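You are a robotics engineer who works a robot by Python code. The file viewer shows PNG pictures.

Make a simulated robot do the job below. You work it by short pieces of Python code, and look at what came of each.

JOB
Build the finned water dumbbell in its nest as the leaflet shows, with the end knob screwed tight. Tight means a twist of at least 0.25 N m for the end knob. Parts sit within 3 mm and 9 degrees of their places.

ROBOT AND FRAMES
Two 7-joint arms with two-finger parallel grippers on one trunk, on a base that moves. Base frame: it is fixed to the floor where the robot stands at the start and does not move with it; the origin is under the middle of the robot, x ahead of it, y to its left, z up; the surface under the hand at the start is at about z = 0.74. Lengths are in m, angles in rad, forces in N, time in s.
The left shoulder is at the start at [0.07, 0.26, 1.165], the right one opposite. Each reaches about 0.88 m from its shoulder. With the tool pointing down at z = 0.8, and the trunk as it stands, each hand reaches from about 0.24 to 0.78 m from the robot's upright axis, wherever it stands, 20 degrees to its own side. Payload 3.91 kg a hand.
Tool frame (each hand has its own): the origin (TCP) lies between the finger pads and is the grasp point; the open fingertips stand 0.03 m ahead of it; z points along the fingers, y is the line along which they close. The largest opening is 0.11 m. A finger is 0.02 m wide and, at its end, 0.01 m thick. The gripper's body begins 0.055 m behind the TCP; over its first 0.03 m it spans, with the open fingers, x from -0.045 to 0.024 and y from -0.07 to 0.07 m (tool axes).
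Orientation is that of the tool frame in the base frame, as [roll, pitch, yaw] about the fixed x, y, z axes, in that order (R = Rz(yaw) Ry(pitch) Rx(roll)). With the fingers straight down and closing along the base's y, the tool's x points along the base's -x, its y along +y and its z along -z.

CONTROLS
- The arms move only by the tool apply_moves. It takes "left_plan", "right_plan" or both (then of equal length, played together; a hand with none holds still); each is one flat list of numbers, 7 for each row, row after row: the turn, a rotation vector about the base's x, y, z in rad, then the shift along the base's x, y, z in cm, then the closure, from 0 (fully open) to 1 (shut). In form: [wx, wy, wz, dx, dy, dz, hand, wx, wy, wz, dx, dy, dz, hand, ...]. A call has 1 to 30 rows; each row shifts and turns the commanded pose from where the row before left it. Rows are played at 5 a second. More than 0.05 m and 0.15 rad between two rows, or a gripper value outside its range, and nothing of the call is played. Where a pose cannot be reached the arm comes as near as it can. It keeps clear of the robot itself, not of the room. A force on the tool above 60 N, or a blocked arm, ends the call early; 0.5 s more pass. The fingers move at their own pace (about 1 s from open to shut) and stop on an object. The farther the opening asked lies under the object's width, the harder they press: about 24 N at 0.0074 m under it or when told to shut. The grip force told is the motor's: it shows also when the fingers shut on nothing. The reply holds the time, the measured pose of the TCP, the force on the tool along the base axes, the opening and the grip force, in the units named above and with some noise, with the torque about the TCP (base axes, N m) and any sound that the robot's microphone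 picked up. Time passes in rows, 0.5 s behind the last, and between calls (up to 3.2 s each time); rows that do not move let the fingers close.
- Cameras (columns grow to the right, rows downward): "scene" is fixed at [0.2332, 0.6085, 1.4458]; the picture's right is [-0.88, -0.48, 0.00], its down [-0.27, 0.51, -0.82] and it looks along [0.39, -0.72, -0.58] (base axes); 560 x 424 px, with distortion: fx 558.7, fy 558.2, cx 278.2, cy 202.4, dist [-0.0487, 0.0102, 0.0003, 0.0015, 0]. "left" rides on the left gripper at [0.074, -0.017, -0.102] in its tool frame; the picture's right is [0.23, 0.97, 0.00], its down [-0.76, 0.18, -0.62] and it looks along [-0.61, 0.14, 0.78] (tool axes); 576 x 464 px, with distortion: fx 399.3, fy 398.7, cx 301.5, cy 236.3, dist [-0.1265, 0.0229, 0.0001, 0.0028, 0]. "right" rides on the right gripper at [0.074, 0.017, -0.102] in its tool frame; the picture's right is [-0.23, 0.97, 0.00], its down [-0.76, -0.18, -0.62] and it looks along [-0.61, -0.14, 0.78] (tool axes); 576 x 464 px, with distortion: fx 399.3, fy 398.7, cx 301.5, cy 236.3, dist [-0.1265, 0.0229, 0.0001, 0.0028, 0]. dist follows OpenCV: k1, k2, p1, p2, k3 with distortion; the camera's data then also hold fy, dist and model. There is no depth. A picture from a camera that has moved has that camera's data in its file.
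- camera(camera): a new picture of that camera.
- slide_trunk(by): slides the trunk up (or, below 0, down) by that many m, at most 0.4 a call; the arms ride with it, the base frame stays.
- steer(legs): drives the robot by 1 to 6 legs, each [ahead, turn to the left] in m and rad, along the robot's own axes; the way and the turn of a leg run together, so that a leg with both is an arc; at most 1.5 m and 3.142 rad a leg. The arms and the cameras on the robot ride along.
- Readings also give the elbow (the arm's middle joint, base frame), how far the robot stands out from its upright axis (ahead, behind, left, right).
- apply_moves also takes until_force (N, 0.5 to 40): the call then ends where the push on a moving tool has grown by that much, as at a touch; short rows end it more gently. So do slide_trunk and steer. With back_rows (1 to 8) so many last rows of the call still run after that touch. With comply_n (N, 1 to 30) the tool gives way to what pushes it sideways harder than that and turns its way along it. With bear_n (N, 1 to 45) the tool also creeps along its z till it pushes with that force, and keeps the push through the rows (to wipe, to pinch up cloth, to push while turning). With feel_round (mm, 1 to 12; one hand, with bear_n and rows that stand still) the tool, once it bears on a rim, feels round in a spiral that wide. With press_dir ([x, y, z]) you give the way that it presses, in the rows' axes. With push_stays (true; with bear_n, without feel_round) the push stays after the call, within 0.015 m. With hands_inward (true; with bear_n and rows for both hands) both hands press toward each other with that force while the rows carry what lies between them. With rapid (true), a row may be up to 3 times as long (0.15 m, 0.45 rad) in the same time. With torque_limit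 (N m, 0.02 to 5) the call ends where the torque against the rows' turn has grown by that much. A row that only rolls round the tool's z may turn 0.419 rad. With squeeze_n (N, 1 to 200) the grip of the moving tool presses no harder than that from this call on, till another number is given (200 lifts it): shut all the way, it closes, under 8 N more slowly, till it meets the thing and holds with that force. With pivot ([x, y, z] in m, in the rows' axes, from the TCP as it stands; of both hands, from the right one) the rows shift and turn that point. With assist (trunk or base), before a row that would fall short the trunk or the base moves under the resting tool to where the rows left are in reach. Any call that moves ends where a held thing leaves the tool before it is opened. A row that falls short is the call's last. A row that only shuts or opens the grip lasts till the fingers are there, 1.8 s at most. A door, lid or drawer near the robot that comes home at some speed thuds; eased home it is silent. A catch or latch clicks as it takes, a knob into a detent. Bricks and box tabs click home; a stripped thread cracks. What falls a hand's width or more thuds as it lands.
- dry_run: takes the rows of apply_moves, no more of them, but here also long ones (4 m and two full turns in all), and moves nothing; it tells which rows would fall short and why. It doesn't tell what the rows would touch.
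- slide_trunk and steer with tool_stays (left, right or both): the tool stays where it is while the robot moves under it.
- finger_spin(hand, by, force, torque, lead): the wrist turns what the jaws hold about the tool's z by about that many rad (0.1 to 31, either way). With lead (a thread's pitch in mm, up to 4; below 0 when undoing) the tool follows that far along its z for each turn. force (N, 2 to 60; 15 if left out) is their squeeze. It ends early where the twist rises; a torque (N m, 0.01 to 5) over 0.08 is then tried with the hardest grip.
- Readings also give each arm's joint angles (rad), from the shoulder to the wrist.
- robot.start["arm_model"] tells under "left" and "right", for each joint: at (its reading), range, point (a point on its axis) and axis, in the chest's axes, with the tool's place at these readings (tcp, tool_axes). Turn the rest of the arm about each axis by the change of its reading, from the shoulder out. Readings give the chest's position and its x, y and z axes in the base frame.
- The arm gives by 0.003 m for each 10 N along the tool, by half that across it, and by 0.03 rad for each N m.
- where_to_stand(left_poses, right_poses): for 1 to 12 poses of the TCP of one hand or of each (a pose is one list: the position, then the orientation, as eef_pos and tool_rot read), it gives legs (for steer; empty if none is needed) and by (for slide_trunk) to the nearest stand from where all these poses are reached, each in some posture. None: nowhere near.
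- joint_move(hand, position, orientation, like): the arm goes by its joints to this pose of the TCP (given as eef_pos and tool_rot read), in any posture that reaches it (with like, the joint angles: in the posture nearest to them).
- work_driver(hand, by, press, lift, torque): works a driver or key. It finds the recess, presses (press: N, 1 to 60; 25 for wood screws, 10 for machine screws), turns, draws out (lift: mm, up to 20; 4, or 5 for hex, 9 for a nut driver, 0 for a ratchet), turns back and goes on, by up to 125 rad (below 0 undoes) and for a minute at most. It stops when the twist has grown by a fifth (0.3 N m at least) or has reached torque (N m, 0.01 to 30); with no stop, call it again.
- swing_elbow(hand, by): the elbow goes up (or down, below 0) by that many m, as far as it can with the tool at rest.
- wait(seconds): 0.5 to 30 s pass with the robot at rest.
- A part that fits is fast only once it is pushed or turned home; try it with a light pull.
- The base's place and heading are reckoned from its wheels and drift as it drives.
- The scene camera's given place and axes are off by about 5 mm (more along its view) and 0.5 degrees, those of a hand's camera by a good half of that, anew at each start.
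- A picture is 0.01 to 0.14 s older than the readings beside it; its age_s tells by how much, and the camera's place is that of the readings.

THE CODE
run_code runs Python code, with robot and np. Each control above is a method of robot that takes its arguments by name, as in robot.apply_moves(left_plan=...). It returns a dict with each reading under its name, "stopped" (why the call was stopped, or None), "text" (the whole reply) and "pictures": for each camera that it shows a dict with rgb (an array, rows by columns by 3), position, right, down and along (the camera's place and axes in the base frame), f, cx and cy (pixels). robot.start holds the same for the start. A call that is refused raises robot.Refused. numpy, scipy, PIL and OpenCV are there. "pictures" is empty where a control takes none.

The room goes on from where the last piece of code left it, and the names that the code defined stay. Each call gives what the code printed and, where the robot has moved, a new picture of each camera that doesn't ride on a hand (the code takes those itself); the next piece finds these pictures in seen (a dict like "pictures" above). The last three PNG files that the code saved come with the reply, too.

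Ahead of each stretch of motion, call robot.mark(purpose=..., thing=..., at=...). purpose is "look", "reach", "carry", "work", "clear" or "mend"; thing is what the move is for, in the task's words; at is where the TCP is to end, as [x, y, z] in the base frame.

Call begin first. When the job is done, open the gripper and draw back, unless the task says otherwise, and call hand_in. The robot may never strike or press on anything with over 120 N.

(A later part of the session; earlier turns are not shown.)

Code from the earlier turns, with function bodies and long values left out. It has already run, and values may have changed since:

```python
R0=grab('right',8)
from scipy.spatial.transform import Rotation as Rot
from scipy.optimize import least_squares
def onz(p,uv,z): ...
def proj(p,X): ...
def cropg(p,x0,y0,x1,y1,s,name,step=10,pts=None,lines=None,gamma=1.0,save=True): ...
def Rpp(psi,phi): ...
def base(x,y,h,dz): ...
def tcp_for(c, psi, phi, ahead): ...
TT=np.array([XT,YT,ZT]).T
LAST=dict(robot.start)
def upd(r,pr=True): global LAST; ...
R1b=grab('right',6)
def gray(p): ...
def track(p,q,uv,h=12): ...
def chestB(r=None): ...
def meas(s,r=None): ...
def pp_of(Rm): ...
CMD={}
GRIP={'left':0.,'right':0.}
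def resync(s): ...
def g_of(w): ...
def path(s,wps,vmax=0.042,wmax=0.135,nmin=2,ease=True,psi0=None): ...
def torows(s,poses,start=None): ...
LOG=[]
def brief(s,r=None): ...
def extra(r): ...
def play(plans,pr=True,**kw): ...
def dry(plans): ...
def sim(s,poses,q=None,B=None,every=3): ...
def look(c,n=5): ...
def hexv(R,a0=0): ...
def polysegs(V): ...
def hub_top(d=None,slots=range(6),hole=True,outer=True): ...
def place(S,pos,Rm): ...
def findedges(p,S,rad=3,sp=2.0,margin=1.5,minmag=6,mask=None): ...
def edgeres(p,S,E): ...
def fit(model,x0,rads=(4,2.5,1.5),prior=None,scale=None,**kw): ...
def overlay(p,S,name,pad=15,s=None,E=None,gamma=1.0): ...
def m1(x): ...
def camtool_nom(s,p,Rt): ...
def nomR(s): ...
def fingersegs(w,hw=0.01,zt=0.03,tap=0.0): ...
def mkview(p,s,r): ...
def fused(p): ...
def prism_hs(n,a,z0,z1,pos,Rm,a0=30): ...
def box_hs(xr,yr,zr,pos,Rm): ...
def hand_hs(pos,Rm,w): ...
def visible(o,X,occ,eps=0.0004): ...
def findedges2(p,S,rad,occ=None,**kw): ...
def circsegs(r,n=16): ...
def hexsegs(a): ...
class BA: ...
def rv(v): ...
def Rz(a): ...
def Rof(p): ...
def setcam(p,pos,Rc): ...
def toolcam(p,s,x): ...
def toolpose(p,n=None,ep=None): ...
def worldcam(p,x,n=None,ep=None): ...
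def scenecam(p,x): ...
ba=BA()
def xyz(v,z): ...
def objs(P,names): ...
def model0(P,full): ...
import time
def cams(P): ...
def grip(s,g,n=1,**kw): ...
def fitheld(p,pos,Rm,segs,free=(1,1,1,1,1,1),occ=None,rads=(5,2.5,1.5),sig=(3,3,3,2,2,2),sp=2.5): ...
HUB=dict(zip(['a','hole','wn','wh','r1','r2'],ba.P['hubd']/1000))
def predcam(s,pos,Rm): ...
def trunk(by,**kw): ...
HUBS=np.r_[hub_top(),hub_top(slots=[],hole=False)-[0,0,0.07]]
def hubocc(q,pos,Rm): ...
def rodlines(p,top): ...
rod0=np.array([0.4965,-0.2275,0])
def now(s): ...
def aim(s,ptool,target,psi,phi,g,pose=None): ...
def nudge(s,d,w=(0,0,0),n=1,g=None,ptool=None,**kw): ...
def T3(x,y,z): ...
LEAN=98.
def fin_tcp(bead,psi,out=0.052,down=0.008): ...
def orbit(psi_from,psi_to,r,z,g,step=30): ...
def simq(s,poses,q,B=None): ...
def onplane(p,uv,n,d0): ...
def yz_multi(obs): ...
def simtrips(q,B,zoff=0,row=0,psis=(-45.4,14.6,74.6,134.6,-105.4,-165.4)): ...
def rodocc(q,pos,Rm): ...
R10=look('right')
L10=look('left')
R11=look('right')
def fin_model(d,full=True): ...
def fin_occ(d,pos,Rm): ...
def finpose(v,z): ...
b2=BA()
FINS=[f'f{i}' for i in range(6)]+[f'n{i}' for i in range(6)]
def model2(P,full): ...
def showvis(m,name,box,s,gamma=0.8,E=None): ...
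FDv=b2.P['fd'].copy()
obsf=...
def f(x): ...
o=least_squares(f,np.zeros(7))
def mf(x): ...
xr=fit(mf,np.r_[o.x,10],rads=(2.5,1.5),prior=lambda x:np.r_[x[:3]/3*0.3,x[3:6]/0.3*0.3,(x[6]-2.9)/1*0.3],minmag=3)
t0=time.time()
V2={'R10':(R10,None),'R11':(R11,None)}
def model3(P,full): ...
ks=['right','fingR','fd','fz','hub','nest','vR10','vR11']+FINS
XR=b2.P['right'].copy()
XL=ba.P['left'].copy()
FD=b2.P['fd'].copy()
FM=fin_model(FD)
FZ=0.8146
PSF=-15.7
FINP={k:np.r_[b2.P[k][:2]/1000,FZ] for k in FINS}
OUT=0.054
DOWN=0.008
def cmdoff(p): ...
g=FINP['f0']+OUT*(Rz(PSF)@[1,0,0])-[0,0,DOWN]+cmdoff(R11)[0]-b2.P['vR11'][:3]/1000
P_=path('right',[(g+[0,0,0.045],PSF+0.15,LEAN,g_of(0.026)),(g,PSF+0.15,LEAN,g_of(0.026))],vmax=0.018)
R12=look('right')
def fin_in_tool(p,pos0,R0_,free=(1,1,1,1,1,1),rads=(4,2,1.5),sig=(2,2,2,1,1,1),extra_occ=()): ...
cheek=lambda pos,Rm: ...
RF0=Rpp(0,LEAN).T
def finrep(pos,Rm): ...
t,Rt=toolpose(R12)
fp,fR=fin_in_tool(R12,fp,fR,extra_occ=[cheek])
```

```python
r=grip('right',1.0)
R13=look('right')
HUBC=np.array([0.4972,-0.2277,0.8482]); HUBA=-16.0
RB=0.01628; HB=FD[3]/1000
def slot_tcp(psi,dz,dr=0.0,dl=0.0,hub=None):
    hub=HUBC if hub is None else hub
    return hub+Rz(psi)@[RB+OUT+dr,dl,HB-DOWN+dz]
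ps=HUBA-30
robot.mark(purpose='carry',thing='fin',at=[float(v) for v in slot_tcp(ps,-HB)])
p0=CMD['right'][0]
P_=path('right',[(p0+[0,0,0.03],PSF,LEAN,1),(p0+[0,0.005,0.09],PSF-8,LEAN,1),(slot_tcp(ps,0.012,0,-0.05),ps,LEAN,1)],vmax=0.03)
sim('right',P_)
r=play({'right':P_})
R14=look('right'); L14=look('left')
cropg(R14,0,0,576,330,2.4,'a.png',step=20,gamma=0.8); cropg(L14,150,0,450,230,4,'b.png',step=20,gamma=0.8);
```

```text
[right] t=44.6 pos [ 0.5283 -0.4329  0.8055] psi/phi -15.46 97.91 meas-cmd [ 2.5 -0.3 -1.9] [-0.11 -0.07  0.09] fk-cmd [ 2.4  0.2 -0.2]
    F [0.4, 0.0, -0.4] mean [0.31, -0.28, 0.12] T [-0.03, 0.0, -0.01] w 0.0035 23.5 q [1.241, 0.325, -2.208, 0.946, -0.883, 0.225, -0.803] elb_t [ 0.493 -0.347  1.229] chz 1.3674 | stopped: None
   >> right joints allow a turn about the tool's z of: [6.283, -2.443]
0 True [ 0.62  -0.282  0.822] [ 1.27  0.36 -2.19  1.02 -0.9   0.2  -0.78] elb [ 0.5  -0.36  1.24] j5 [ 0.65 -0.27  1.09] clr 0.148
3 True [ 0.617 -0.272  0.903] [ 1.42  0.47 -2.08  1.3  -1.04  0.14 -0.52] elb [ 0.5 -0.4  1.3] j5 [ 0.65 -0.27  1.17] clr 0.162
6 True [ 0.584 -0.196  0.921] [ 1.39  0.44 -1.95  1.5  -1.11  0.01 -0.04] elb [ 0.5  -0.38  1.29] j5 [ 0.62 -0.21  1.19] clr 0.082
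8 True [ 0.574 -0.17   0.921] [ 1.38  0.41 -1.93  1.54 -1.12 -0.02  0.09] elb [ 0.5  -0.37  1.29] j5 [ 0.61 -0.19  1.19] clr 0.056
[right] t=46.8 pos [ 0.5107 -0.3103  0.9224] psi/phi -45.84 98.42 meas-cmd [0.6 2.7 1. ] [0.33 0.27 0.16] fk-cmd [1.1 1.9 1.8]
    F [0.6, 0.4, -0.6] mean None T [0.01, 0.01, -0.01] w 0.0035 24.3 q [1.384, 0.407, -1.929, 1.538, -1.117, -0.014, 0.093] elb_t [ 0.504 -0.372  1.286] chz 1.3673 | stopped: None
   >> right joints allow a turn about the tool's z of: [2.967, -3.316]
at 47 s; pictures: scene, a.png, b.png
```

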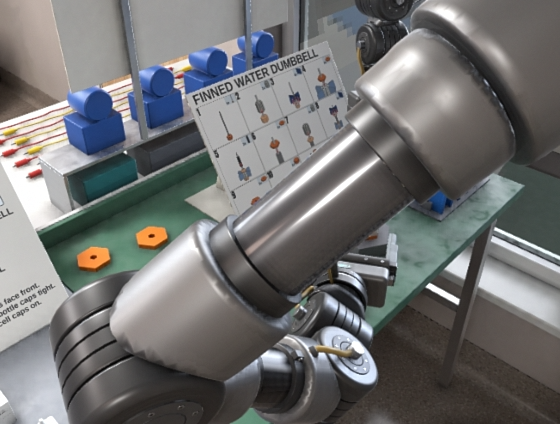

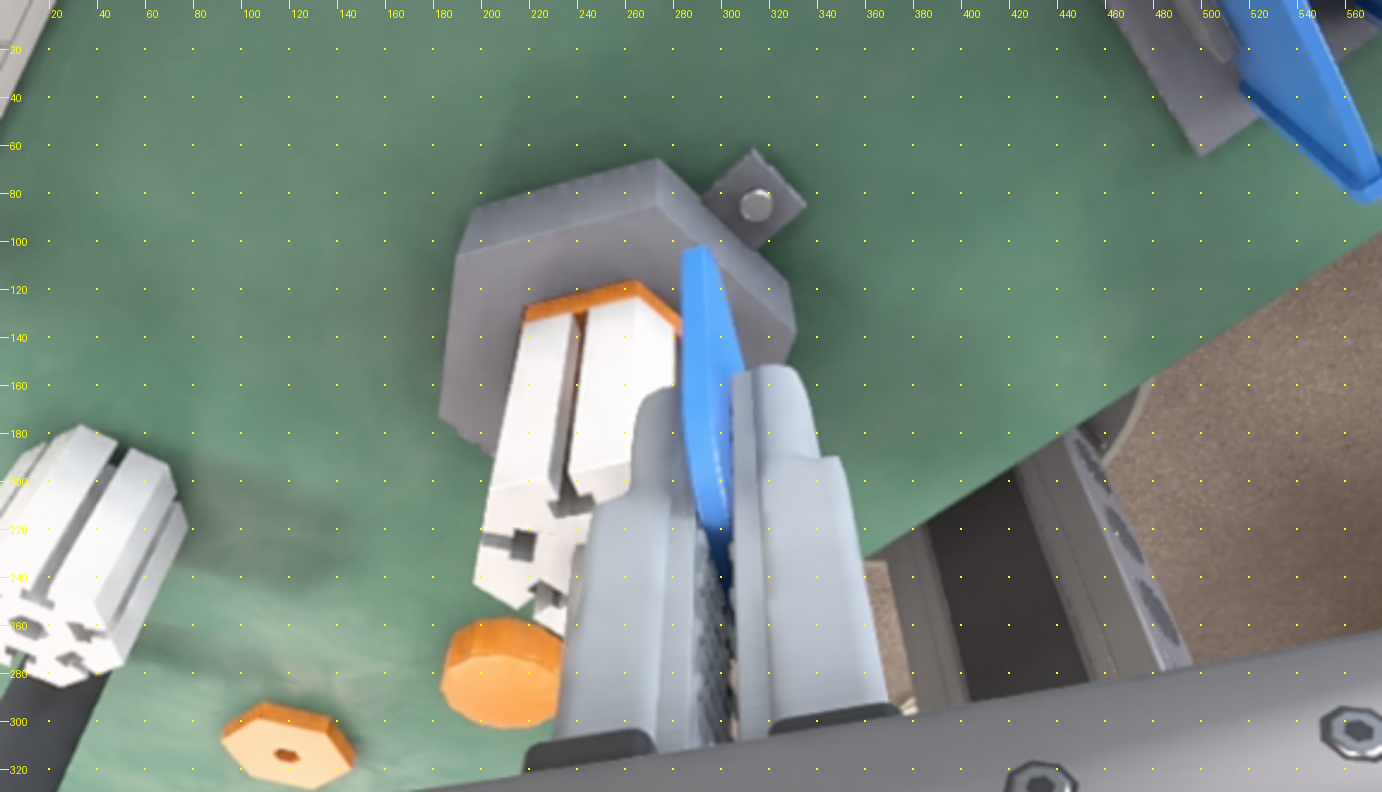

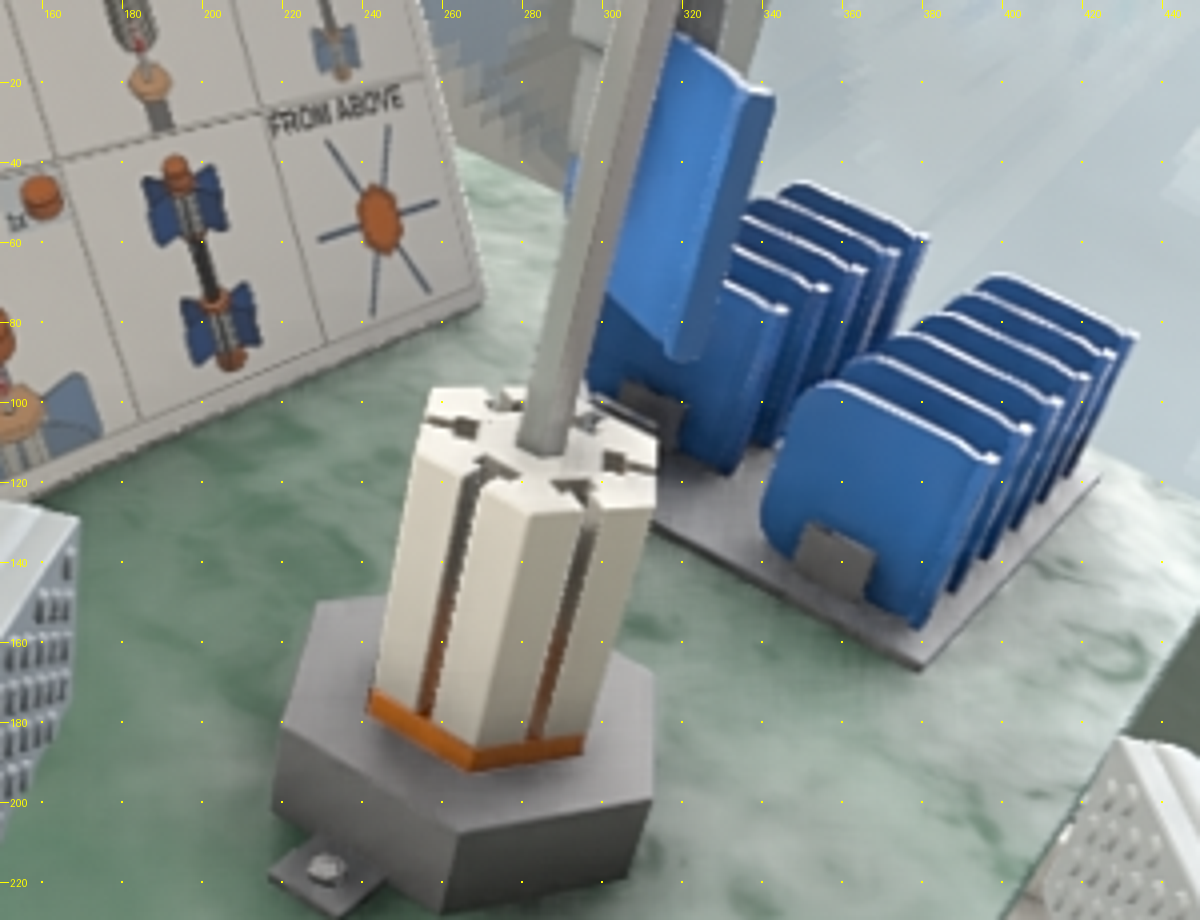

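```python
def fin_sil(cam_local,d=None):
    wb,db,c,hb,e,tb,L,rc=np.array(FD if d is None else d)/1000
    C=np.array([L-rc,-hb+e+rc]); v=np.array([cam_local[0],cam_local[2]])-C; a=np.arctan2(v[1],v[0])-np.arccos(rc/np.linalg.norm(v))
    P=C+rc*np.array([np.cos(a),np.sin(a)]); return np.array([[[P[0],-tb/2,P[1]],[P[0],tb/2,P[1]]]])
def sil_measure(p,fp,fR):
    """radial offset (mm, outward +) of the fin against the pose fp,fR (tool frame), from its outer silhouette"""
    q=toolcam(p,'right',XR); S=place(fin_sil(fR.T@(q['position']-fp)),fp,fR)
    E=findedges(q,S,4,sp=1.0,margin=2.5); r=edgeres(q,S,E); r1=edgeres(q,S+fR[:,0]*0.001,E)
    return float(np.median(r)/np.median(r-r1)),len(E),np.round(np.median(E[:,2:],0),2)
fpn=RF0@[-OUT,0,DOWN]
for p in (R12,R13,R14): print(sil_measure(p,fpn,RF0))
# the same measure on the fins of the well-fitted view R11
for k in ('f0','f1','f2'):
    t,Rt=toolpose(R11,b2.P['vR11']); print(k,sil_measure(R11,Rt.T@(FINP[k]-t),Rt.T@Rz(b2.P[k][2])))
NEST=dict(c=np.array([0.4972,-0.2277]),a=-15.45,r=0.0502,ztop=0.8482-0.0778,zfoot=0.8482-0.070,rf=0.029)
def vedges(V,z0,z1): return np.array([[[v[0],v[1],z0],[v[0],v[1],z1]] for v in V])
def hub_sides():
    a=HUB['a'];n=HUB['wn']/2; V=list(hexv(a/np.cos(np.pi/6)))+[Rz(30+60*k)@[a,s_*n,0] for k in range(6) for s_ in (-1,1)]
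    return vedges(V,-0.07,0)
HUBFULL=np.r_[HUBS,hub_sides()]
NESTS=np.r_[hexsegs(0.0502),hexsegs(0.0502)-[0,0,0.029],vedges(hexv(0.0502/np.cos(np.pi/6)),-0.029,0),hexsegs(0.029)]
PLACED=[]   # (psi,ztop) of fins in the hubs
def station(hub,nest,full,placed=None):
    hp=np.array(hub[:3])/1000; npos=np.array(nest[:3])/1000
    S=np.r_[place(HUBFULL,hp,Rz(hub[3])),place(NESTS,npos,Rz(nest[3]))]; occ=None
    if full:
        occ=[prism_hs(6,HUB['a'],-0.07,0,hp,Rz(hub[3])),prism_hs(6,0.029,-0.002,0.008,npos,Rz(nest[3])),prism_hs(6,0.0502,-0.03,0,npos,Rz(nest[3])),prism_hs(6,0.0072,0,0.314,npos,Rz(nest[3]))]
        for ps_,zt in (PLACED if placed is None else placed):
            occ.append(box_hs((0.014,0.0905),(-0.0035,0.0035),(-0.071,0.001),np.r_[hp[:2],zt],Rz(ps_)))
    return S,occ
def held_occ(tp): return [box_hs((-0.001,0.0745),(-0.0032,0.0032),(-0.071,0.001),tp[0]+tp[1]@fpn,tp[1]@RF0),box_hs((-0.001,0.006),(-0.006,0.006),(-0.071,0.001),tp[0]+tp[1]@fpn,tp[1]@RF0)]
b3=BA(); b3.add('right',XR,[.6,.5,.7,.12,.15,.15]); b3.add('hub',[497.2,-227.7,848.2,-16],[1,1,.6,.6]); b3.add('nest',[497.2,-227.7,770.4,-15.45],[1,1,.6,.3])
V3={}
def addview(k,p,held,placed=None):
    V3[k]=(p,held,list(PLACED if placed is None else placed)); b3.add('v'+k,np.zeros(6),[.45,.45,.45,.04,.04,.04])
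def model4(keys):
    def m(P,full):
        out=[]
        for k in keys:
            p,held,placed=V3[k]; S,occ=station(P['hub'],P['nest'],full,placed)
            if full:
                tp=toolpose(p,P['v'+k]); occ=occ+hand_hs(*tp,p['w'])+(held_occ(tp) if held else [])
            out.append((worldcam(p,P['right'],P['v'+k]),S,occ))
        return out
    return m
addview('R10',R10,False); addview('R11',R11,False); addview('R14',R14,True)
ks=list(V3); b3.solve(model4(ks),rads=(3,1.5),sp=3,minmag=4,wt=0.7); b3.show()
showvis(b3.M[2],'a.png',(170,50,350,280),5,E=b3.Es[2])
```

```text
(-0.3219884088770368, 4, array([289.97, 102.28]))
(-0.509681065386521, 5, array([289.47, 102.75]))
(-0.3460429496631757, 5, array([289.41, 102.5 ]))
f0 (0.20463097035454578, 3, array([286.18,  48.42]))
f1 (0.34981055065160754, 3, array([358.87,  30.51]))
f2 (0.3603740299641377, 3, array([432.29,  14.55]))
views: [(321, 0.16), (442, 0.24), (345, 0.23)]
right [ 1.81  0.81 -1.68  0.07  0.15  0.6 ] +- [0.48 0.41 0.46 0.06 0.06 0.09]
hub [ 497.39 -226.65  848.37  -16.51] +- [0.47 0.5  0.4  0.14]
nest [ 498.4  -226.97  770.16  -15.7 ] +- [0.48 0.49 0.4  0.13]
vR10 [-0.86 -0.35  0.23 -0.01  0.05  0.03] +- [0.35 0.37 0.37 0.04 0.04 0.04]
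vR11 [ 0.31 -0.14 -0.07  0.    0.01  0.01] +- [0.31 0.33 0.33 0.04 0.04 0.04]
vR14 [ 0.92  0.41  0.06  0.01  0.02 -0.  ] +- [0.3  0.33 0.33 0.04 0.04 0.04]
at 47 s; pictures: a.png
```

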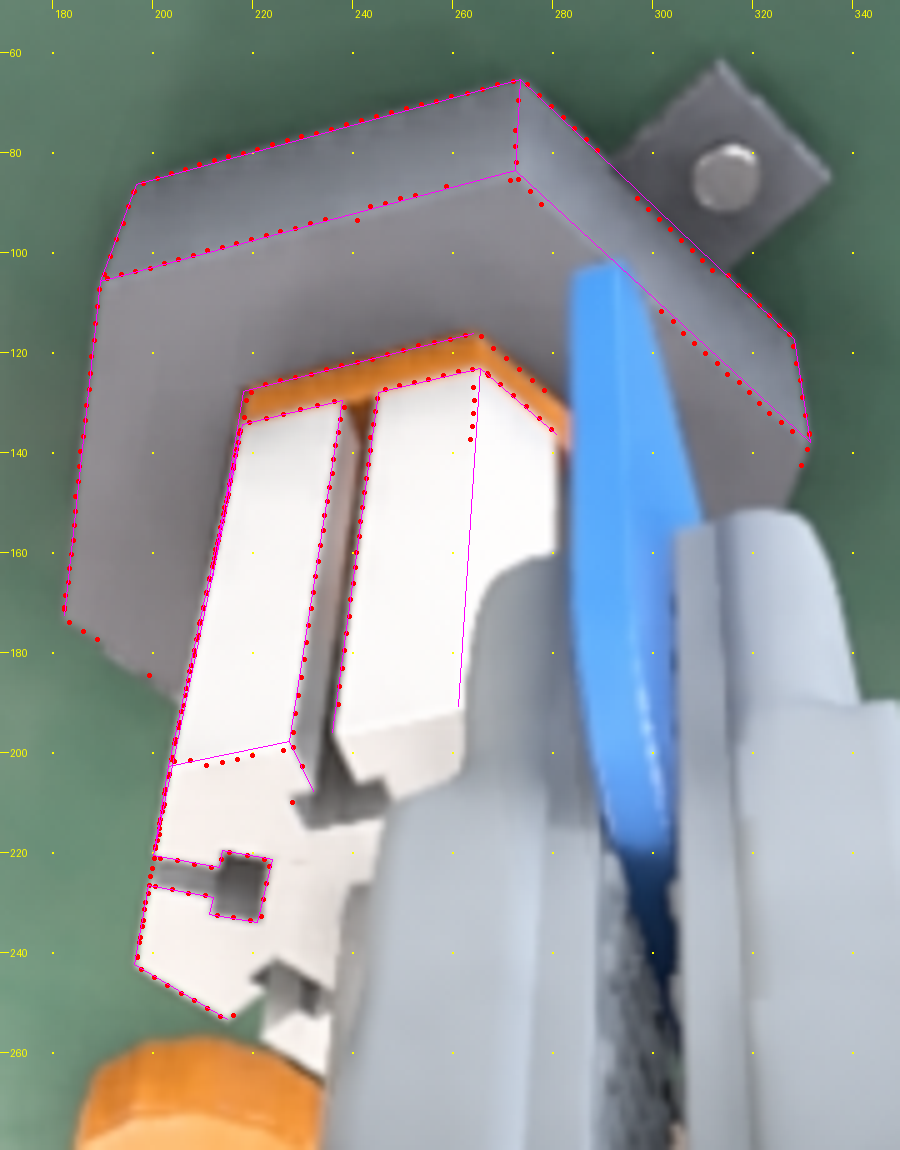

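```python
def solve(s,model,keys=None,rads=(3,2,1.5),sp=3.0,wt=0.7,pr=True,**kw):
    keys=keys or list(s.P); sizes=[len(s.P[k]) for k in keys]; off=np.r_[0,np.cumsum(sizes)]
    def setx(x):
        for k,a,b in zip(keys,off,off[1:]): s.P[k]=x[a:b].copy()
    x=np.concatenate([s.P[k] for k in keys])
    pw=np.concatenate([np.zeros(len(s.P[k])) if s.sig[k] is None else 1/s.sig[k]**2 for k in keys]); mu=np.concatenate([s.mu[k] for k in keys])
    for rad in rads:
        setx(x); M=model(s.P,True); Es=[findedges2(m[0],m[1],rad,m[2],sp=sp,**kw) for m in M]
        def f(x):
            setx(x); return np.concatenate([edgeres(m[0],m[1],E) for m,E in zip(model(s.P,False),Es)])
        r0=f(x); J=np.array([(f(x+0.01*e)-r0)/0.01 for e in np.eye(len(x))]).T; dx=np.zeros(len(x))
        for it in range(25):
            c=max(0.35,rad*0.6*0.8**it); r=r0+J@dx; w=(wt/0.5)**2/(1+(r/c)**2)
            Hh=(J.T*w)@J+np.diag(pw+1e-6); dx=-np.linalg.solve(Hh,(J.T*w)@r0+pw*(x-mu))
        x=x+dx
    setx(x); sd=np.sqrt(np.diag(np.linalg.inv(Hh))); s.sd={k:sd[a:b] for k,a,b in zip(keys,off,off[1:])}; s.Es=Es; s.M=model(s.P,True)
    s.q=[(len(E),round(float(np.median(np.abs(edgeres(m[0],m[1],E)))),2) if len(E) else 0) for m,E in zip(s.M,Es)]
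    if pr: print('views:',s.q)
BA.solve=solve
def hand_hs(pos,Rm,w):
    o=[box_hs((-0.03,0.0265),(-0.08,0.08),(-0.09,-0.056),pos,Rm)]
    for sg in (-1,1):
        o.append(box_hs((-0.0113,0.0113),sorted((sg*(w/2-0.0005),sg*(w/2+0.0122))),(-0.06,0.0312),pos,Rm))
        o.append(box_hs((-0.0113,0.0113),sorted((sg*(w/2-0.0005),sg*(w/2+0.0170))),(-0.06,0.003),pos,Rm))
    return o
def station(hub,nest,full,placed=None,nd=(50.2,29,29)):
    hp=np.array(hub[:3])/1000; npos=np.array(nest[:3])/1000; a,hn,af=np.array(nd)/1000
    NS=np.r_[hexsegs(a),hexsegs(a)-[0,0,hn],vedges(hexv(a/np.cos(np.pi/6)),-hn,0)]
    S=np.r_[place(HUBFULL,hp,Rz(hub[3])),place(NS,npos,Rz(nest[3]))]; occ=None
    if full:
        occ=[prism_hs(6,HUB['a'],-0.08,0,hp,Rz(hub[3])),prism_hs(6,a,-0.03,0,npos,Rz(nest[3])),prism_hs(6,0.0072,0,0.314,npos,Rz(nest[3]))]
        for ps_,zt in (PLACED if placed is None else placed):
            occ.append(box_hs((0.014,0.0905),(-0.0035,0.0035),(-0.071,0.001),np.r_[hp[:2],zt],Rz(ps_)))
    return S,occ
b3.add('nd',[50.2,29,29],[.5,1.5,.1])
def model4(keys):
    def m(P,full):
        out=[]
        for k in keys:
            p,held,placed=V3[k]; S,occ=station(P['hub'],P['nest'],full,placed,P['nd']); s=p['cam']
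            if full:
                tp=toolpose(p,P['v'+k]); occ=occ+hand_hs(*tp,p['w'])+(held_occ(tp) if held else [])
            out.append((worldcam(p,P[s],P['v'+k]),S,occ))
        return out
    return m
b3.add('left',XL,[.35,.2,.5,.05,.05,.05]); addview('L10',L10,False)
ks=list(V3); b3.solve(model4(ks),rads=(3,2,1.5),sp=3,minmag=4); b3.show()
showvis(b3.M[2],'a.png',(170,50,350,280),5,E=b3.Es[2])
```

```text
views: [(296, 0.13), (423, 0.19), (373, 0.21), (342, 0.13)]
right [ 2.42  0.48 -1.66 -0.09  0.03  0.32] +- [0.46 0.4  0.43 0.06 0.06 0.09]
hub [ 496.46 -227.62  848.46  -16.37] +- [0.39 0.43 0.33 0.12]
nest [ 497.25 -227.39  770.46  -15.61] +- [0.4  0.42 0.36 0.12]
vR10 [-0.31 -0.2   0.24 -0.01  0.02  0.01] +- [0.34 0.36 0.36 0.04 0.04 0.04]
vR11 [ 0.28 -0.38  0.02 -0.   -0.01 -0.01] +- [0.3  0.32 0.32 0.04 0.04 0.04]
vR14 [ 0.62  0.34 -0.3   0.01  0.01  0.  ] +- [0.29 0.32 0.31 0.04 0.04 0.04]
nd [50.06 30.34 29.  ] +- [0.06 0.16 0.1 ]
left [ 2.86  0.18 -4.52  0.05  0.22 -0.05] +- [0.32 0.19 0.44 0.04 0.04 0.05]
vL10 [-0.45  0.17 -0.15  0.01  0.01 -0.02] +- [0.38 0.41 0.38 0.04 0.04 0.04]
at 47 s; pictures: a.png
```

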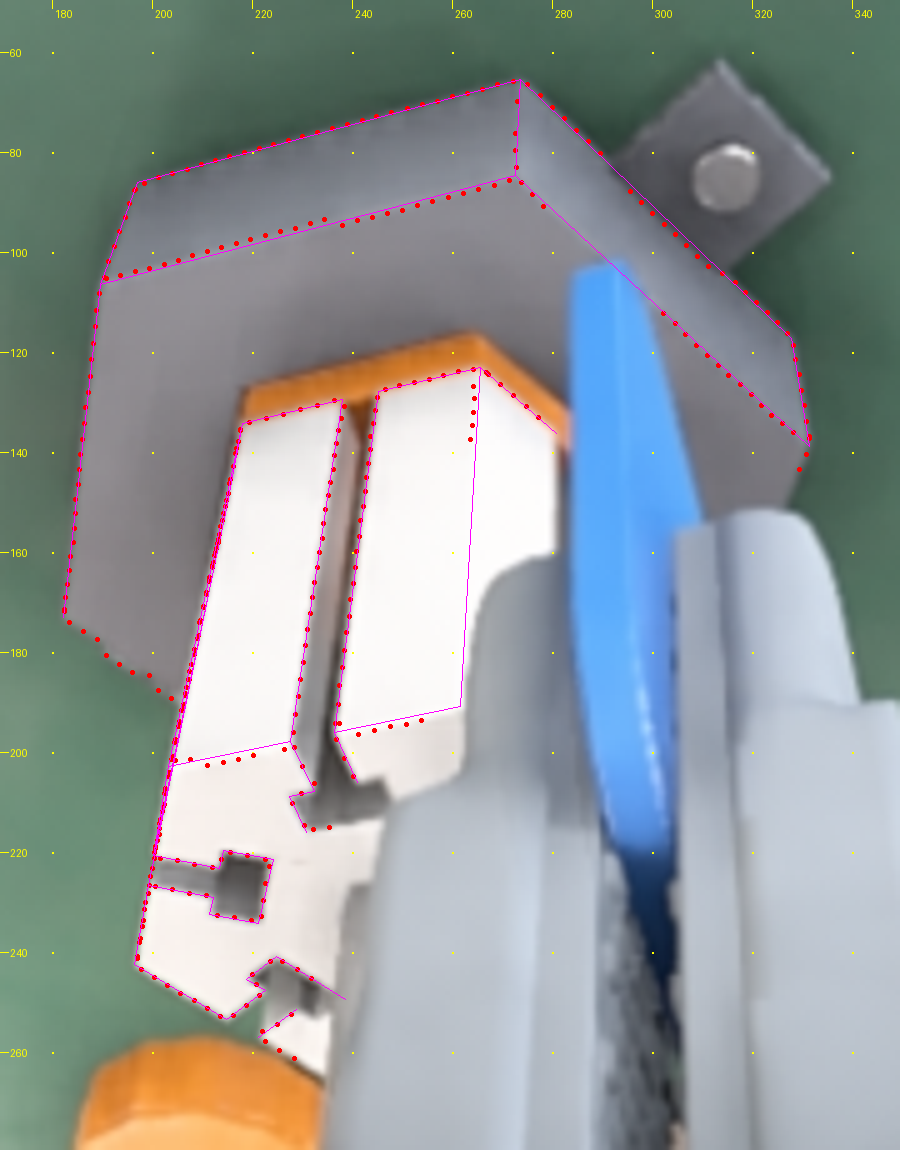

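```python
XR=b3.P['right'].copy()
def measure_fin(p,dz=0.0,pr=True):
    """fin pose in the tool frame"""
    fp=RF0@[-OUT,0,DOWN+dz]; q=toolcam(p,'right',XR)
    b=BA(); b.add('x',np.zeros(4),[1.5,1.0,0.15,0.15])   # radial, lateral, roll, yaw
    def pose(x): 
        Rm=RF0@rv([x[2],0,x[3]]); piv=np.array([OUT,0,-0.025]); return fp+RF0@(piv+[x[0]/1000,x[1]/1000,0])-Rm@piv,Rm
    def m(P,full):
        pos,Rm=pose(P['x']); return [(q,place(FM,pos,Rm),fin_occ(FD,pos,Rm)+hand_hs(np.zeros(3),np.eye(3),p['w']) if full else None)]
    b.solve(m,rads=(3,1.5),sp=2,pr=False,minmag=3); x=b.P['x'].copy(); x0=x[0]
    d,n,uv=sil_measure(p,*pose(x)); x[0]+=d-0.3
    if pr: print('fin in hand: radial %.2f (edges alone %.2f) lateral %.2f roll %.2f yaw %.2f'%(x[0],x0,*x[1:]),b.q,n,uv)
    return pose(x)
fp,fR=measure_fin(R14); finrep(fp,fR); measure_fin(R13)
BB=np.array([FD[1]/2000,0,-HB])
def slot_err(tp,fp,fR,psi,hub=None):
    """bead bottom relative to the slot's mouth, in slot axes (radial, lateral, up) mm, and tilt deg"""
    hub=b3.P['hub'] if hub is None else hub
    M=Rz(psi); X=tp[0]+tp[1]@(fp+fR@BB); e=M.T@(X-np.array(hub[:3])/1000)-[(HUB['r1']+HUB['r2'])/2,0,0]
    return e*1000,np.degrees(Rot.from_matrix(M.T@tp[1]@fR).as_rotvec())
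ps=b3.P['hub'][3]-30
tp=toolpose(R14,b3.P['vR14']); print(slot_err(tp,fp,fR,ps))
def cmd_for(psi,dz,fp,fR,off=np.zeros(3),dw=np.zeros(3),hub=None,dr=0,dl=0):
    hub=b3.P['hub'] if hub is None else hub
    Rm=Rz(psi)@fR.T; X=np.array(hub[:3])/1000+Rz(psi)@[(HUB['r1']+HUB['r2'])/2+dr,dl,dz]
    return X-Rm@(fp+fR@BB)+off, rv(dw)@Rm
offdown=np.array([-0.0022,0,0.0010])
pA,RA=cmd_for(ps,0.017,fp,fR,offdown); pB,RB_=cmd_for(ps,0.006,fp,fR,offdown)
P_=path('right',[(pA-[0,0,0.002]+0.02*RA[:,1],ps,LEAN,1),(pA,ps,LEAN,1)],vmax=0.025)
P_+=[(pA+(pB-pA)*s_,RB_,1) for s_ in (0.6,1)]
r=play({'right':P_})
def localize(p,name,held=True,pr=True):
    addview(name,p,held); b3.solve(model4([name]),keys=['v'+name],rads=(3,1.5),sp=3,minmag=4,pr=False)
    if pr: print('localize',b3.q,np.round(b3.P['v'+name],2),'+-',np.round(b3.sd['v'+name][:3],2))
    return toolpose(p,b3.P['v'+name])
R15=look('right'); tp=localize(R15,'R15'); print(slot_err(tp,fp,fR,ps), slot_err(toolpose(R15),fp,fR,ps)[0])
showvis(b3.M[0],'a.png',(200,50,420,280),5,E=b3.Es[0])
L15=look('left'); cropg(L15,240,20,340,140,9,'b.png',gamma=0.8);
```

```text
fin in hand: radial -0.69 (edges alone -0.32) lateral -0.18 roll 0.18 yaw -0.02 [(113, 0.12)] 5 [289.39 102.51]
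fin: bead top [-54.69  -0.24   8.  ] bead bottom centre [-52.34  -0.03 -61.21] tilt [ 0.18 -0.   -0.02]
fin in hand: radial -0.85 (edges alone -0.26) lateral -0.07 roll -0.04 yaw 0.01 [(119, 0.31)] 5 [289.46 102.75]
(array([ -0.4583, -47.0222,  13.1847]), array([0.2519, 0.3251, 0.4634]))
[right] t=48.1 pos [ 0.5445 -0.2776  0.9163] psi/phi -46.35 97.79 meas-cmd [ 1.1  1.2 -0.4] [-0.05 -0.25  0.  ] fk-cmd [2.2 1.2 1.4]
    F [0.5, 0.6, -0.4] mean None T [0.01, 0.01, -0.01] w 0.0035 23.3 q [1.372, 0.279, -1.92, 1.377, -1.127, 0.023, 0.082] elb_t [ 0.518 -0.326  1.282] chz 1.3673 | stopped: None
   >> right joints allow a turn about the tool's z of: [2.967, -3.316]
localize [(345, 0.22)] [ 0.78  0.37 -0.06  0.02 -0.01 -0.01] +- [0.13 0.13 0.19]
(array([-0.7238,  0.3871,  7.5388]), array([ 0.1276, -0.239 , -0.0167])) [-0.9929 -0.4567  7.5974]
at 48 s; pictures: scene, a.png, b.png
```

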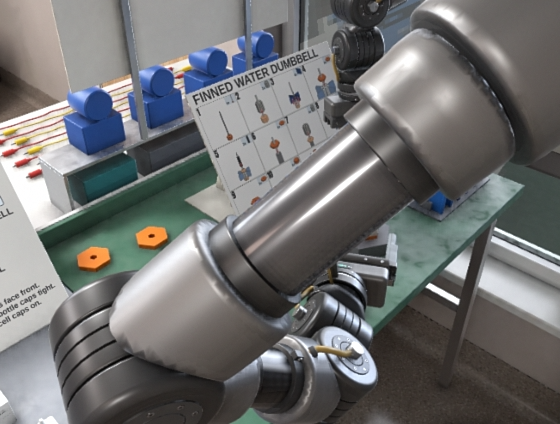

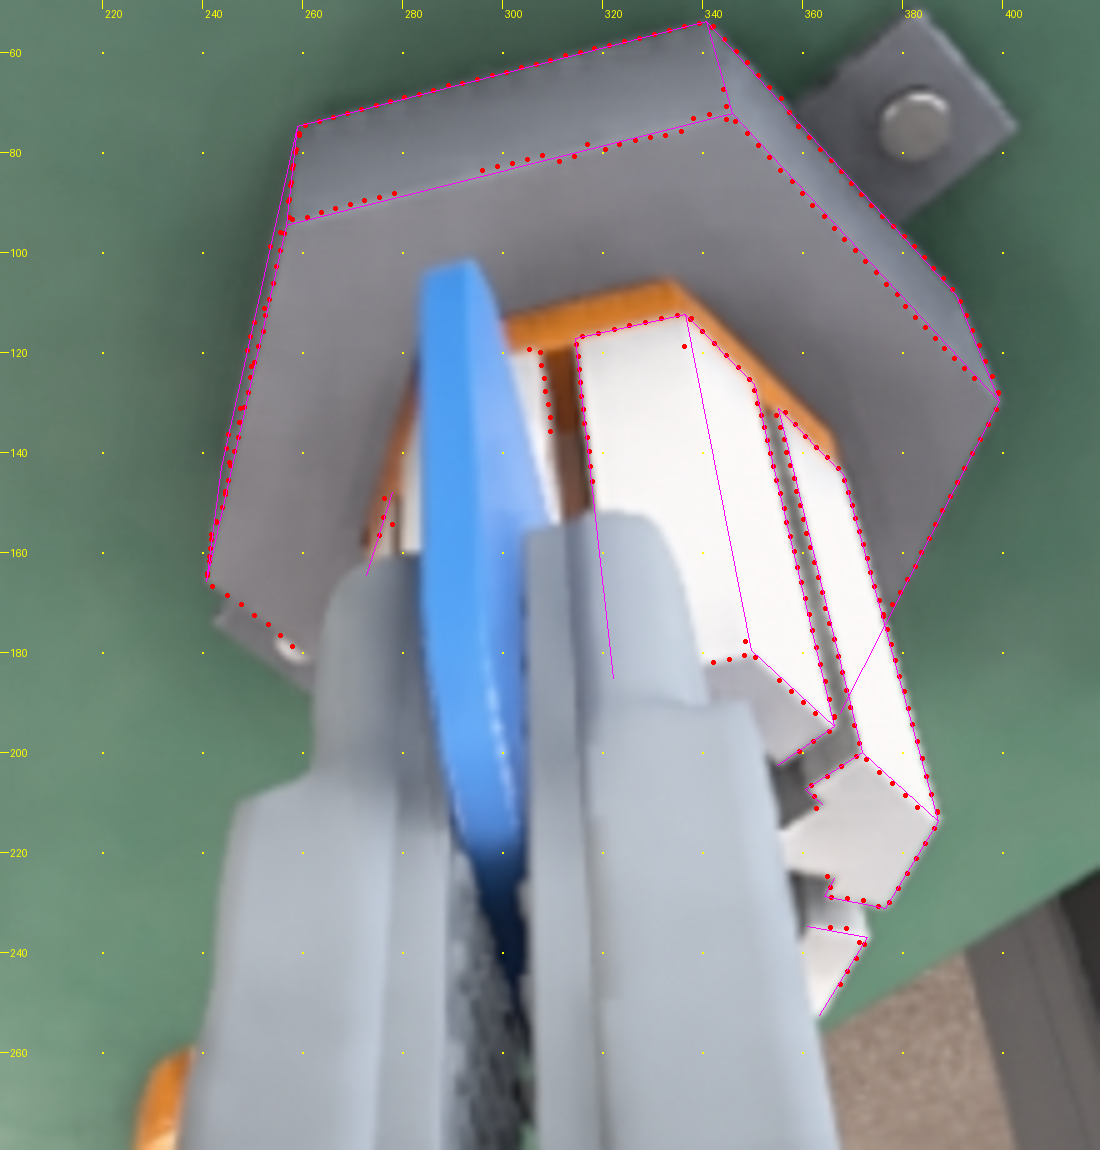

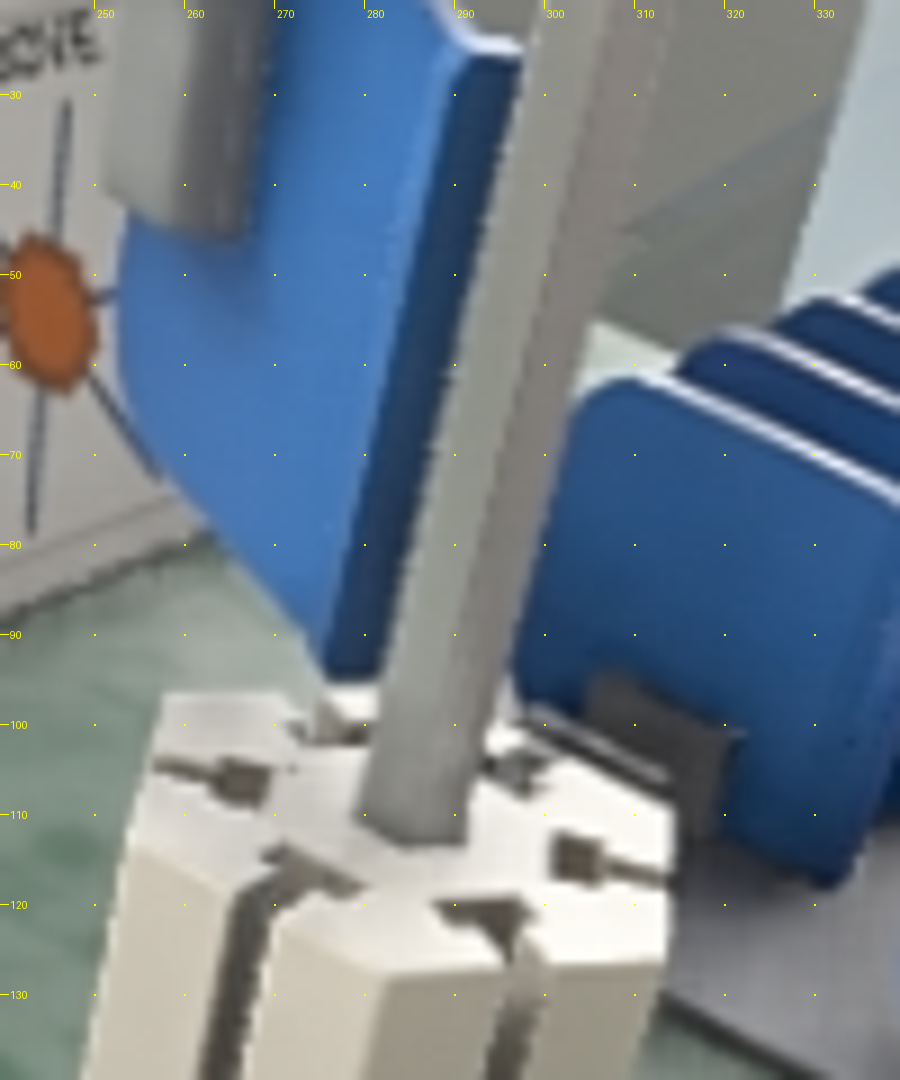

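```python
def correct(e,tilt,psi,dz,n=2,**kw):
    M=Rz(psi); return nudge('right',M@[-e[0]/1000,-e[1]/1000,0]+[0,0,dz],w=-M@tilt,n=n,ptool=fp+fR@BB,**kw)
e,tl=slot_err(tp,fp,fR,ps)
r=correct(e,tl*0,ps,-(e[2]-2.0)/1000)
R16=look('right'); tp=localize(R16,'R16'); print(slot_err(tp,fp,fR,ps), slot_err(toolpose(R16),fp,fR,ps)[0])
```

```text
[right] t=48.7 pos [ 0.5435 -0.2789  0.9111] psi/phi -46.35 97.79 meas-cmd [-0.1  0.7 -0. ] [-0.05 -0.25  0.  ] fk-cmd [ 1.9 -0.2  1.4]
    F [-0.4, -0.2, -0.5] mean None T [0.01, -0.04, 0.03] w 0.0035 24.4 q [1.363, 0.278, -1.925, 1.363, -1.119, 0.021, 0.073] elb_t [ 0.514 -0.325  1.28 ] chz 1.3673 | stopped: None
   >> right joints allow a turn about the tool's z of: [2.967, -3.316]
localize [(338, 0.27)] [ 0.71  0.66  0.36  0.01 -0.01 -0.01] +- [0.13 0.12 0.19]
(array([-0.0114, -0.3519,  1.9212]), array([ 0.1523, -0.2317, -0.0902])) [-0.016  -1.3436  1.5598]
at 49 s; pictures: scene
```

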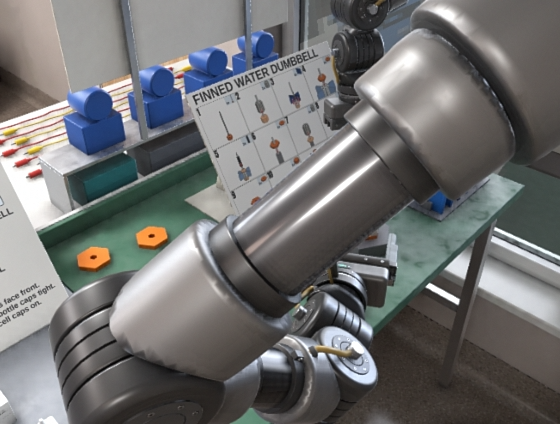

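```python
def insert(e,psi,force=3.5,extra_=1.5,depth=70.0):
    p,Rm=CMD['right']; M=Rz(psi); d=M@[-e[0]/1000,-e[1]/1000,0]; tot=e[2]+depth+extra_
    zs=[]; z=0
    if e[2]>4: z=e[2]-2.0; zs+=[z/2,z]
    else: z=1.0; zs+=[z]
    k=len(zs)
    zs+=[z+1.5,z+3,z+5]; z+=5
    n=int(np.ceil((tot-4-z)/5)); zs+=list(np.linspace(z,tot-4,n+1)[1:])+[tot-2,tot]
    return play({'right':[(p+d*min(1,(i+1)/k)-[0,0,z/1000],Rm,1) for i,z in enumerate(zs)]},until_force=force)
e,tl=slot_err(tp,fp,fR,ps)
r=insert(e,ps)
R17=look('right'); print(slot_err(toolpose(R17),fp,fR,ps))
L17=look('left'); cropg(L17,200,20,380,220,5,'b.png',gamma=0.8); cropg(R17,150,0,500,330,3,'a.png',step=20);
```

```text
[right] t=53.4 pos [ 0.5464 -0.278   0.8391] psi/phi -46.40 98.08 meas-cmd [2.5 1.4 1.4] [ 0.15 -0.05 -0.06] fk-cmd [1.9 1.  2.1]
    F [0.2, -0.8, 0.6] mean None T [-0.02, 0.0, 0.03] w 0.0035 23.8 q [1.234, 0.204, -1.976, 1.136, -1.018, 0.03, -0.056] elb_t [ 0.503 -0.3    1.231] chz 1.3672 | stopped: stopped in row 19 (right hand): the force on the tool changed by as much as was asked; the commanded pose now lies on the row's line, as far along as the tool got
   >> right joints allow a turn about the tool's z of: [3.491, -3.316]
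   >> stopped in row 19 (right hand): the force on the tool changed by as much as was asked; the commanded pose now lies on the row's line, as far along as the tool got
(array([ -0.4177,   0.3797, -70.5672]), array([ 0.1012,  0.0847, -0.0204]))
at 53 s; pictures: scene, b.png, a.png
```

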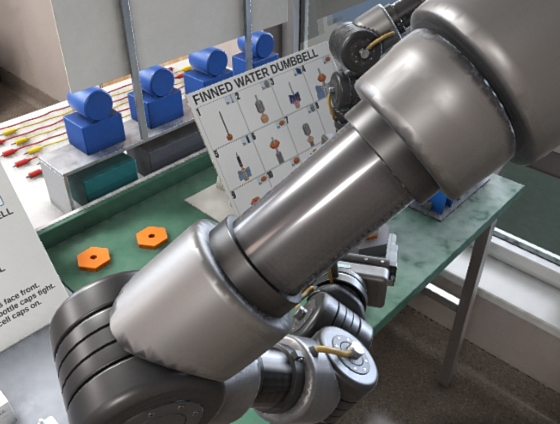

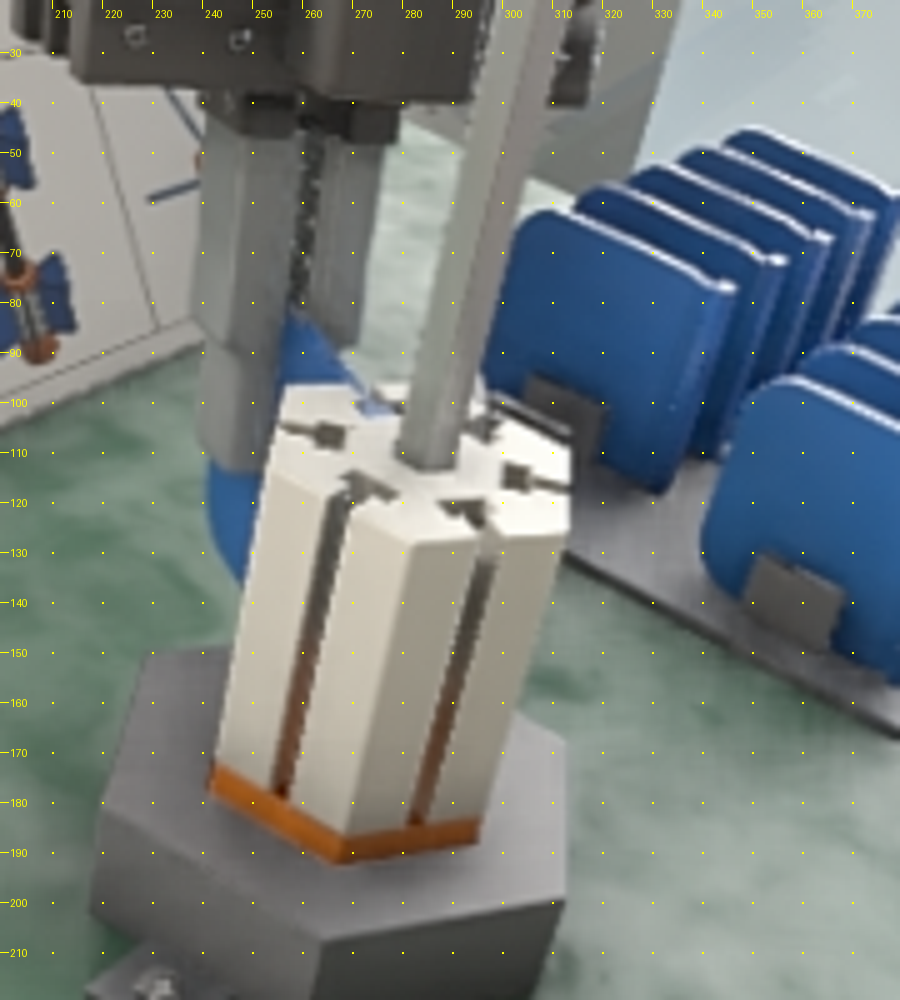

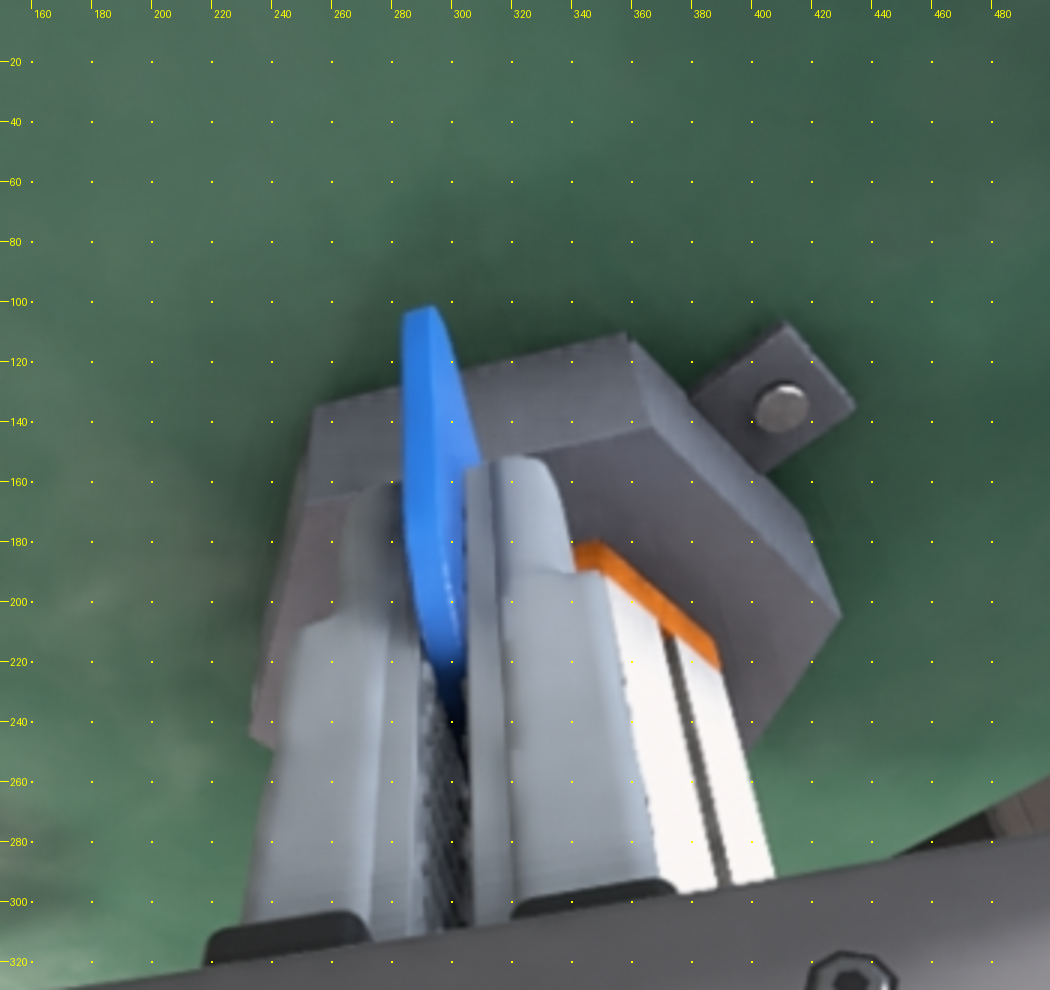

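```python
def after_stop(s='right',zoff=0.0):
    pl=LOG[-1][1][s]; t,Rm=now(s); CMD[s]=(np.r_[pl[0][:2],t[2]+zoff],pl[1])
after_stop(zoff=0.0); PLACED.append((ps,0.8478))
GO=g_of(0.026)
OFFPICK=np.array([-0.0022,0.0,0.0008])
def check(P_,q=None):
    q=np.array(LAST['right_joint angles']) if q is None else q
    q,ok,c,mg,ey=simq('right',P_,q); tc=min(np.linalg.norm((p-rod0)[:2]) for p,_,_ in P_)
    print(len(P_),'rows ok',ok,'clear',np.round(c,3),'margin %.2f elbow y %.2f tcp r %.3f'%(mg,ey,tc),np.round(q,2)); return q,ok,c
def orb(a,r,z): return rod0*[1,1,0]+r*(Rz(a)@[1,0,0])+[0,0,z]
def plan_pick(k,psi_from,ztop):
    """from the seated fin at psi_from to the grasp of rack fin k"""
    g=FINP[k]+OUT*(Rz(PSF)@[1,0,0])-[0,0,DOWN]+OFFPICK; p0=CMD['right'][0]; zc=ztop+0.062
    rows=[(p0,CMD['right'][1],GO)]; GRIP['right']=GO
    u=Rz(psi_from)@[1,0,0]
    w=[(p0+[0,0,0.035]+0.003*u,psi_from,LEAN,GO)]
    if psi_from>0:
        for a in np.arange(psi_from-22,-25,-35): w.append((orb(a,0.097,zc+0.01),a,LEAN,GO))
    elif psi_from<-120:
        for a in np.arange(psi_from+22,-115,35): w.append((orb(a,0.097,zc+0.01),a+5,LEAN,GO))
    last=w[-1]; zmid=max(0.895,0.5*(zc+0.88))
    mid=0.45*last[0]+0.55*g; mid[2]=zmid+(0.012 if len(w)==1 else 0)
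    w+=[(mid,0.4*last[1]+0.6*PSF,LEAN,GO),(g+[0,0,0.05],PSF,LEAN,GO)]
    P_=path('right',w,vmax=0.036)
    P_=P_[:-1]+[(g+[0,0,z],Rpp(PSF,LEAN),GO) for z in (0.046,0.032,0.018,0.007,0.0)]
    GRIP['right']=1.0
    return rows+P_,g
def pick(k,psi_from,ztop):
    P_,g=plan_pick(k,psi_from,ztop); q,ok,c=check(P_)
    assert ok and c.min()>0.008
    robot.mark(purpose='clear',thing='fin',at=[float(v) for v in P_[3][0]])
    robot.mark(purpose='reach',thing='fin',at=[float(v) for v in g])
    r=play({'right':P_})
    return at_pick(k)
def at_pick(k):
    p=look('right'); t,Rt=toolpose(p); a,Ra=Rt.T@(FINP[k]-t),Rt.T@Rz(PSF); finrep(a,Ra)
    dz=(RF0.T@a)[2]-DOWN
    f_,R_=measure_fin(p,dz); return p,dz,f_,R_
P_,g=plan_pick('f1',ps,0.848); check(P_)
for p,Rm,gg in P_: print(np.round(p@TT,3),np.round(pp_of(Rm),1),round(gg,2))
```

```text
14 rows ok True clear [0.046 0.046 0.043 0.043] margin 0.36 elbow y -0.40 tcp r 0.070 [ 1.24  0.39 -2.21  0.94 -0.87  0.24 -0.86]
[ 0.598 -0.129  0.839] [-46.3  98. ] 0.76
[ 0.599 -0.129  0.856] [-46.4  98. ] 0.76
[ 0.601 -0.14   0.885] [-44.8  98. ] 0.76
[ 0.605 -0.171  0.897] [-39.2  98. ] 0.76
[ 0.608 -0.204  0.904] [-33.2  98. ] 0.76
[ 0.611 -0.237  0.907] [-27.6  98. ] 0.76
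[ 0.614 -0.268  0.898] [-22.7  98. ] 0.76
[ 0.617 -0.296  0.879] [-18.7  98. ] 0.76
[ 0.619 -0.312  0.865] [-16.6  98. ] 0.76
[ 0.619 -0.319  0.853] [-15.7  98. ] 0.76
[ 0.619 -0.319  0.839] [-15.7  98. ] 0.76
[ 0.619 -0.319  0.825] [-15.7  98. ] 0.76
[ 0.619 -0.319  0.814] [-15.7  98. ] 0.76
[ 0.619 -0.319  0.807] [-15.7  98. ] 0.76
at 53 s; pictures: none, as the robot has not moved
```

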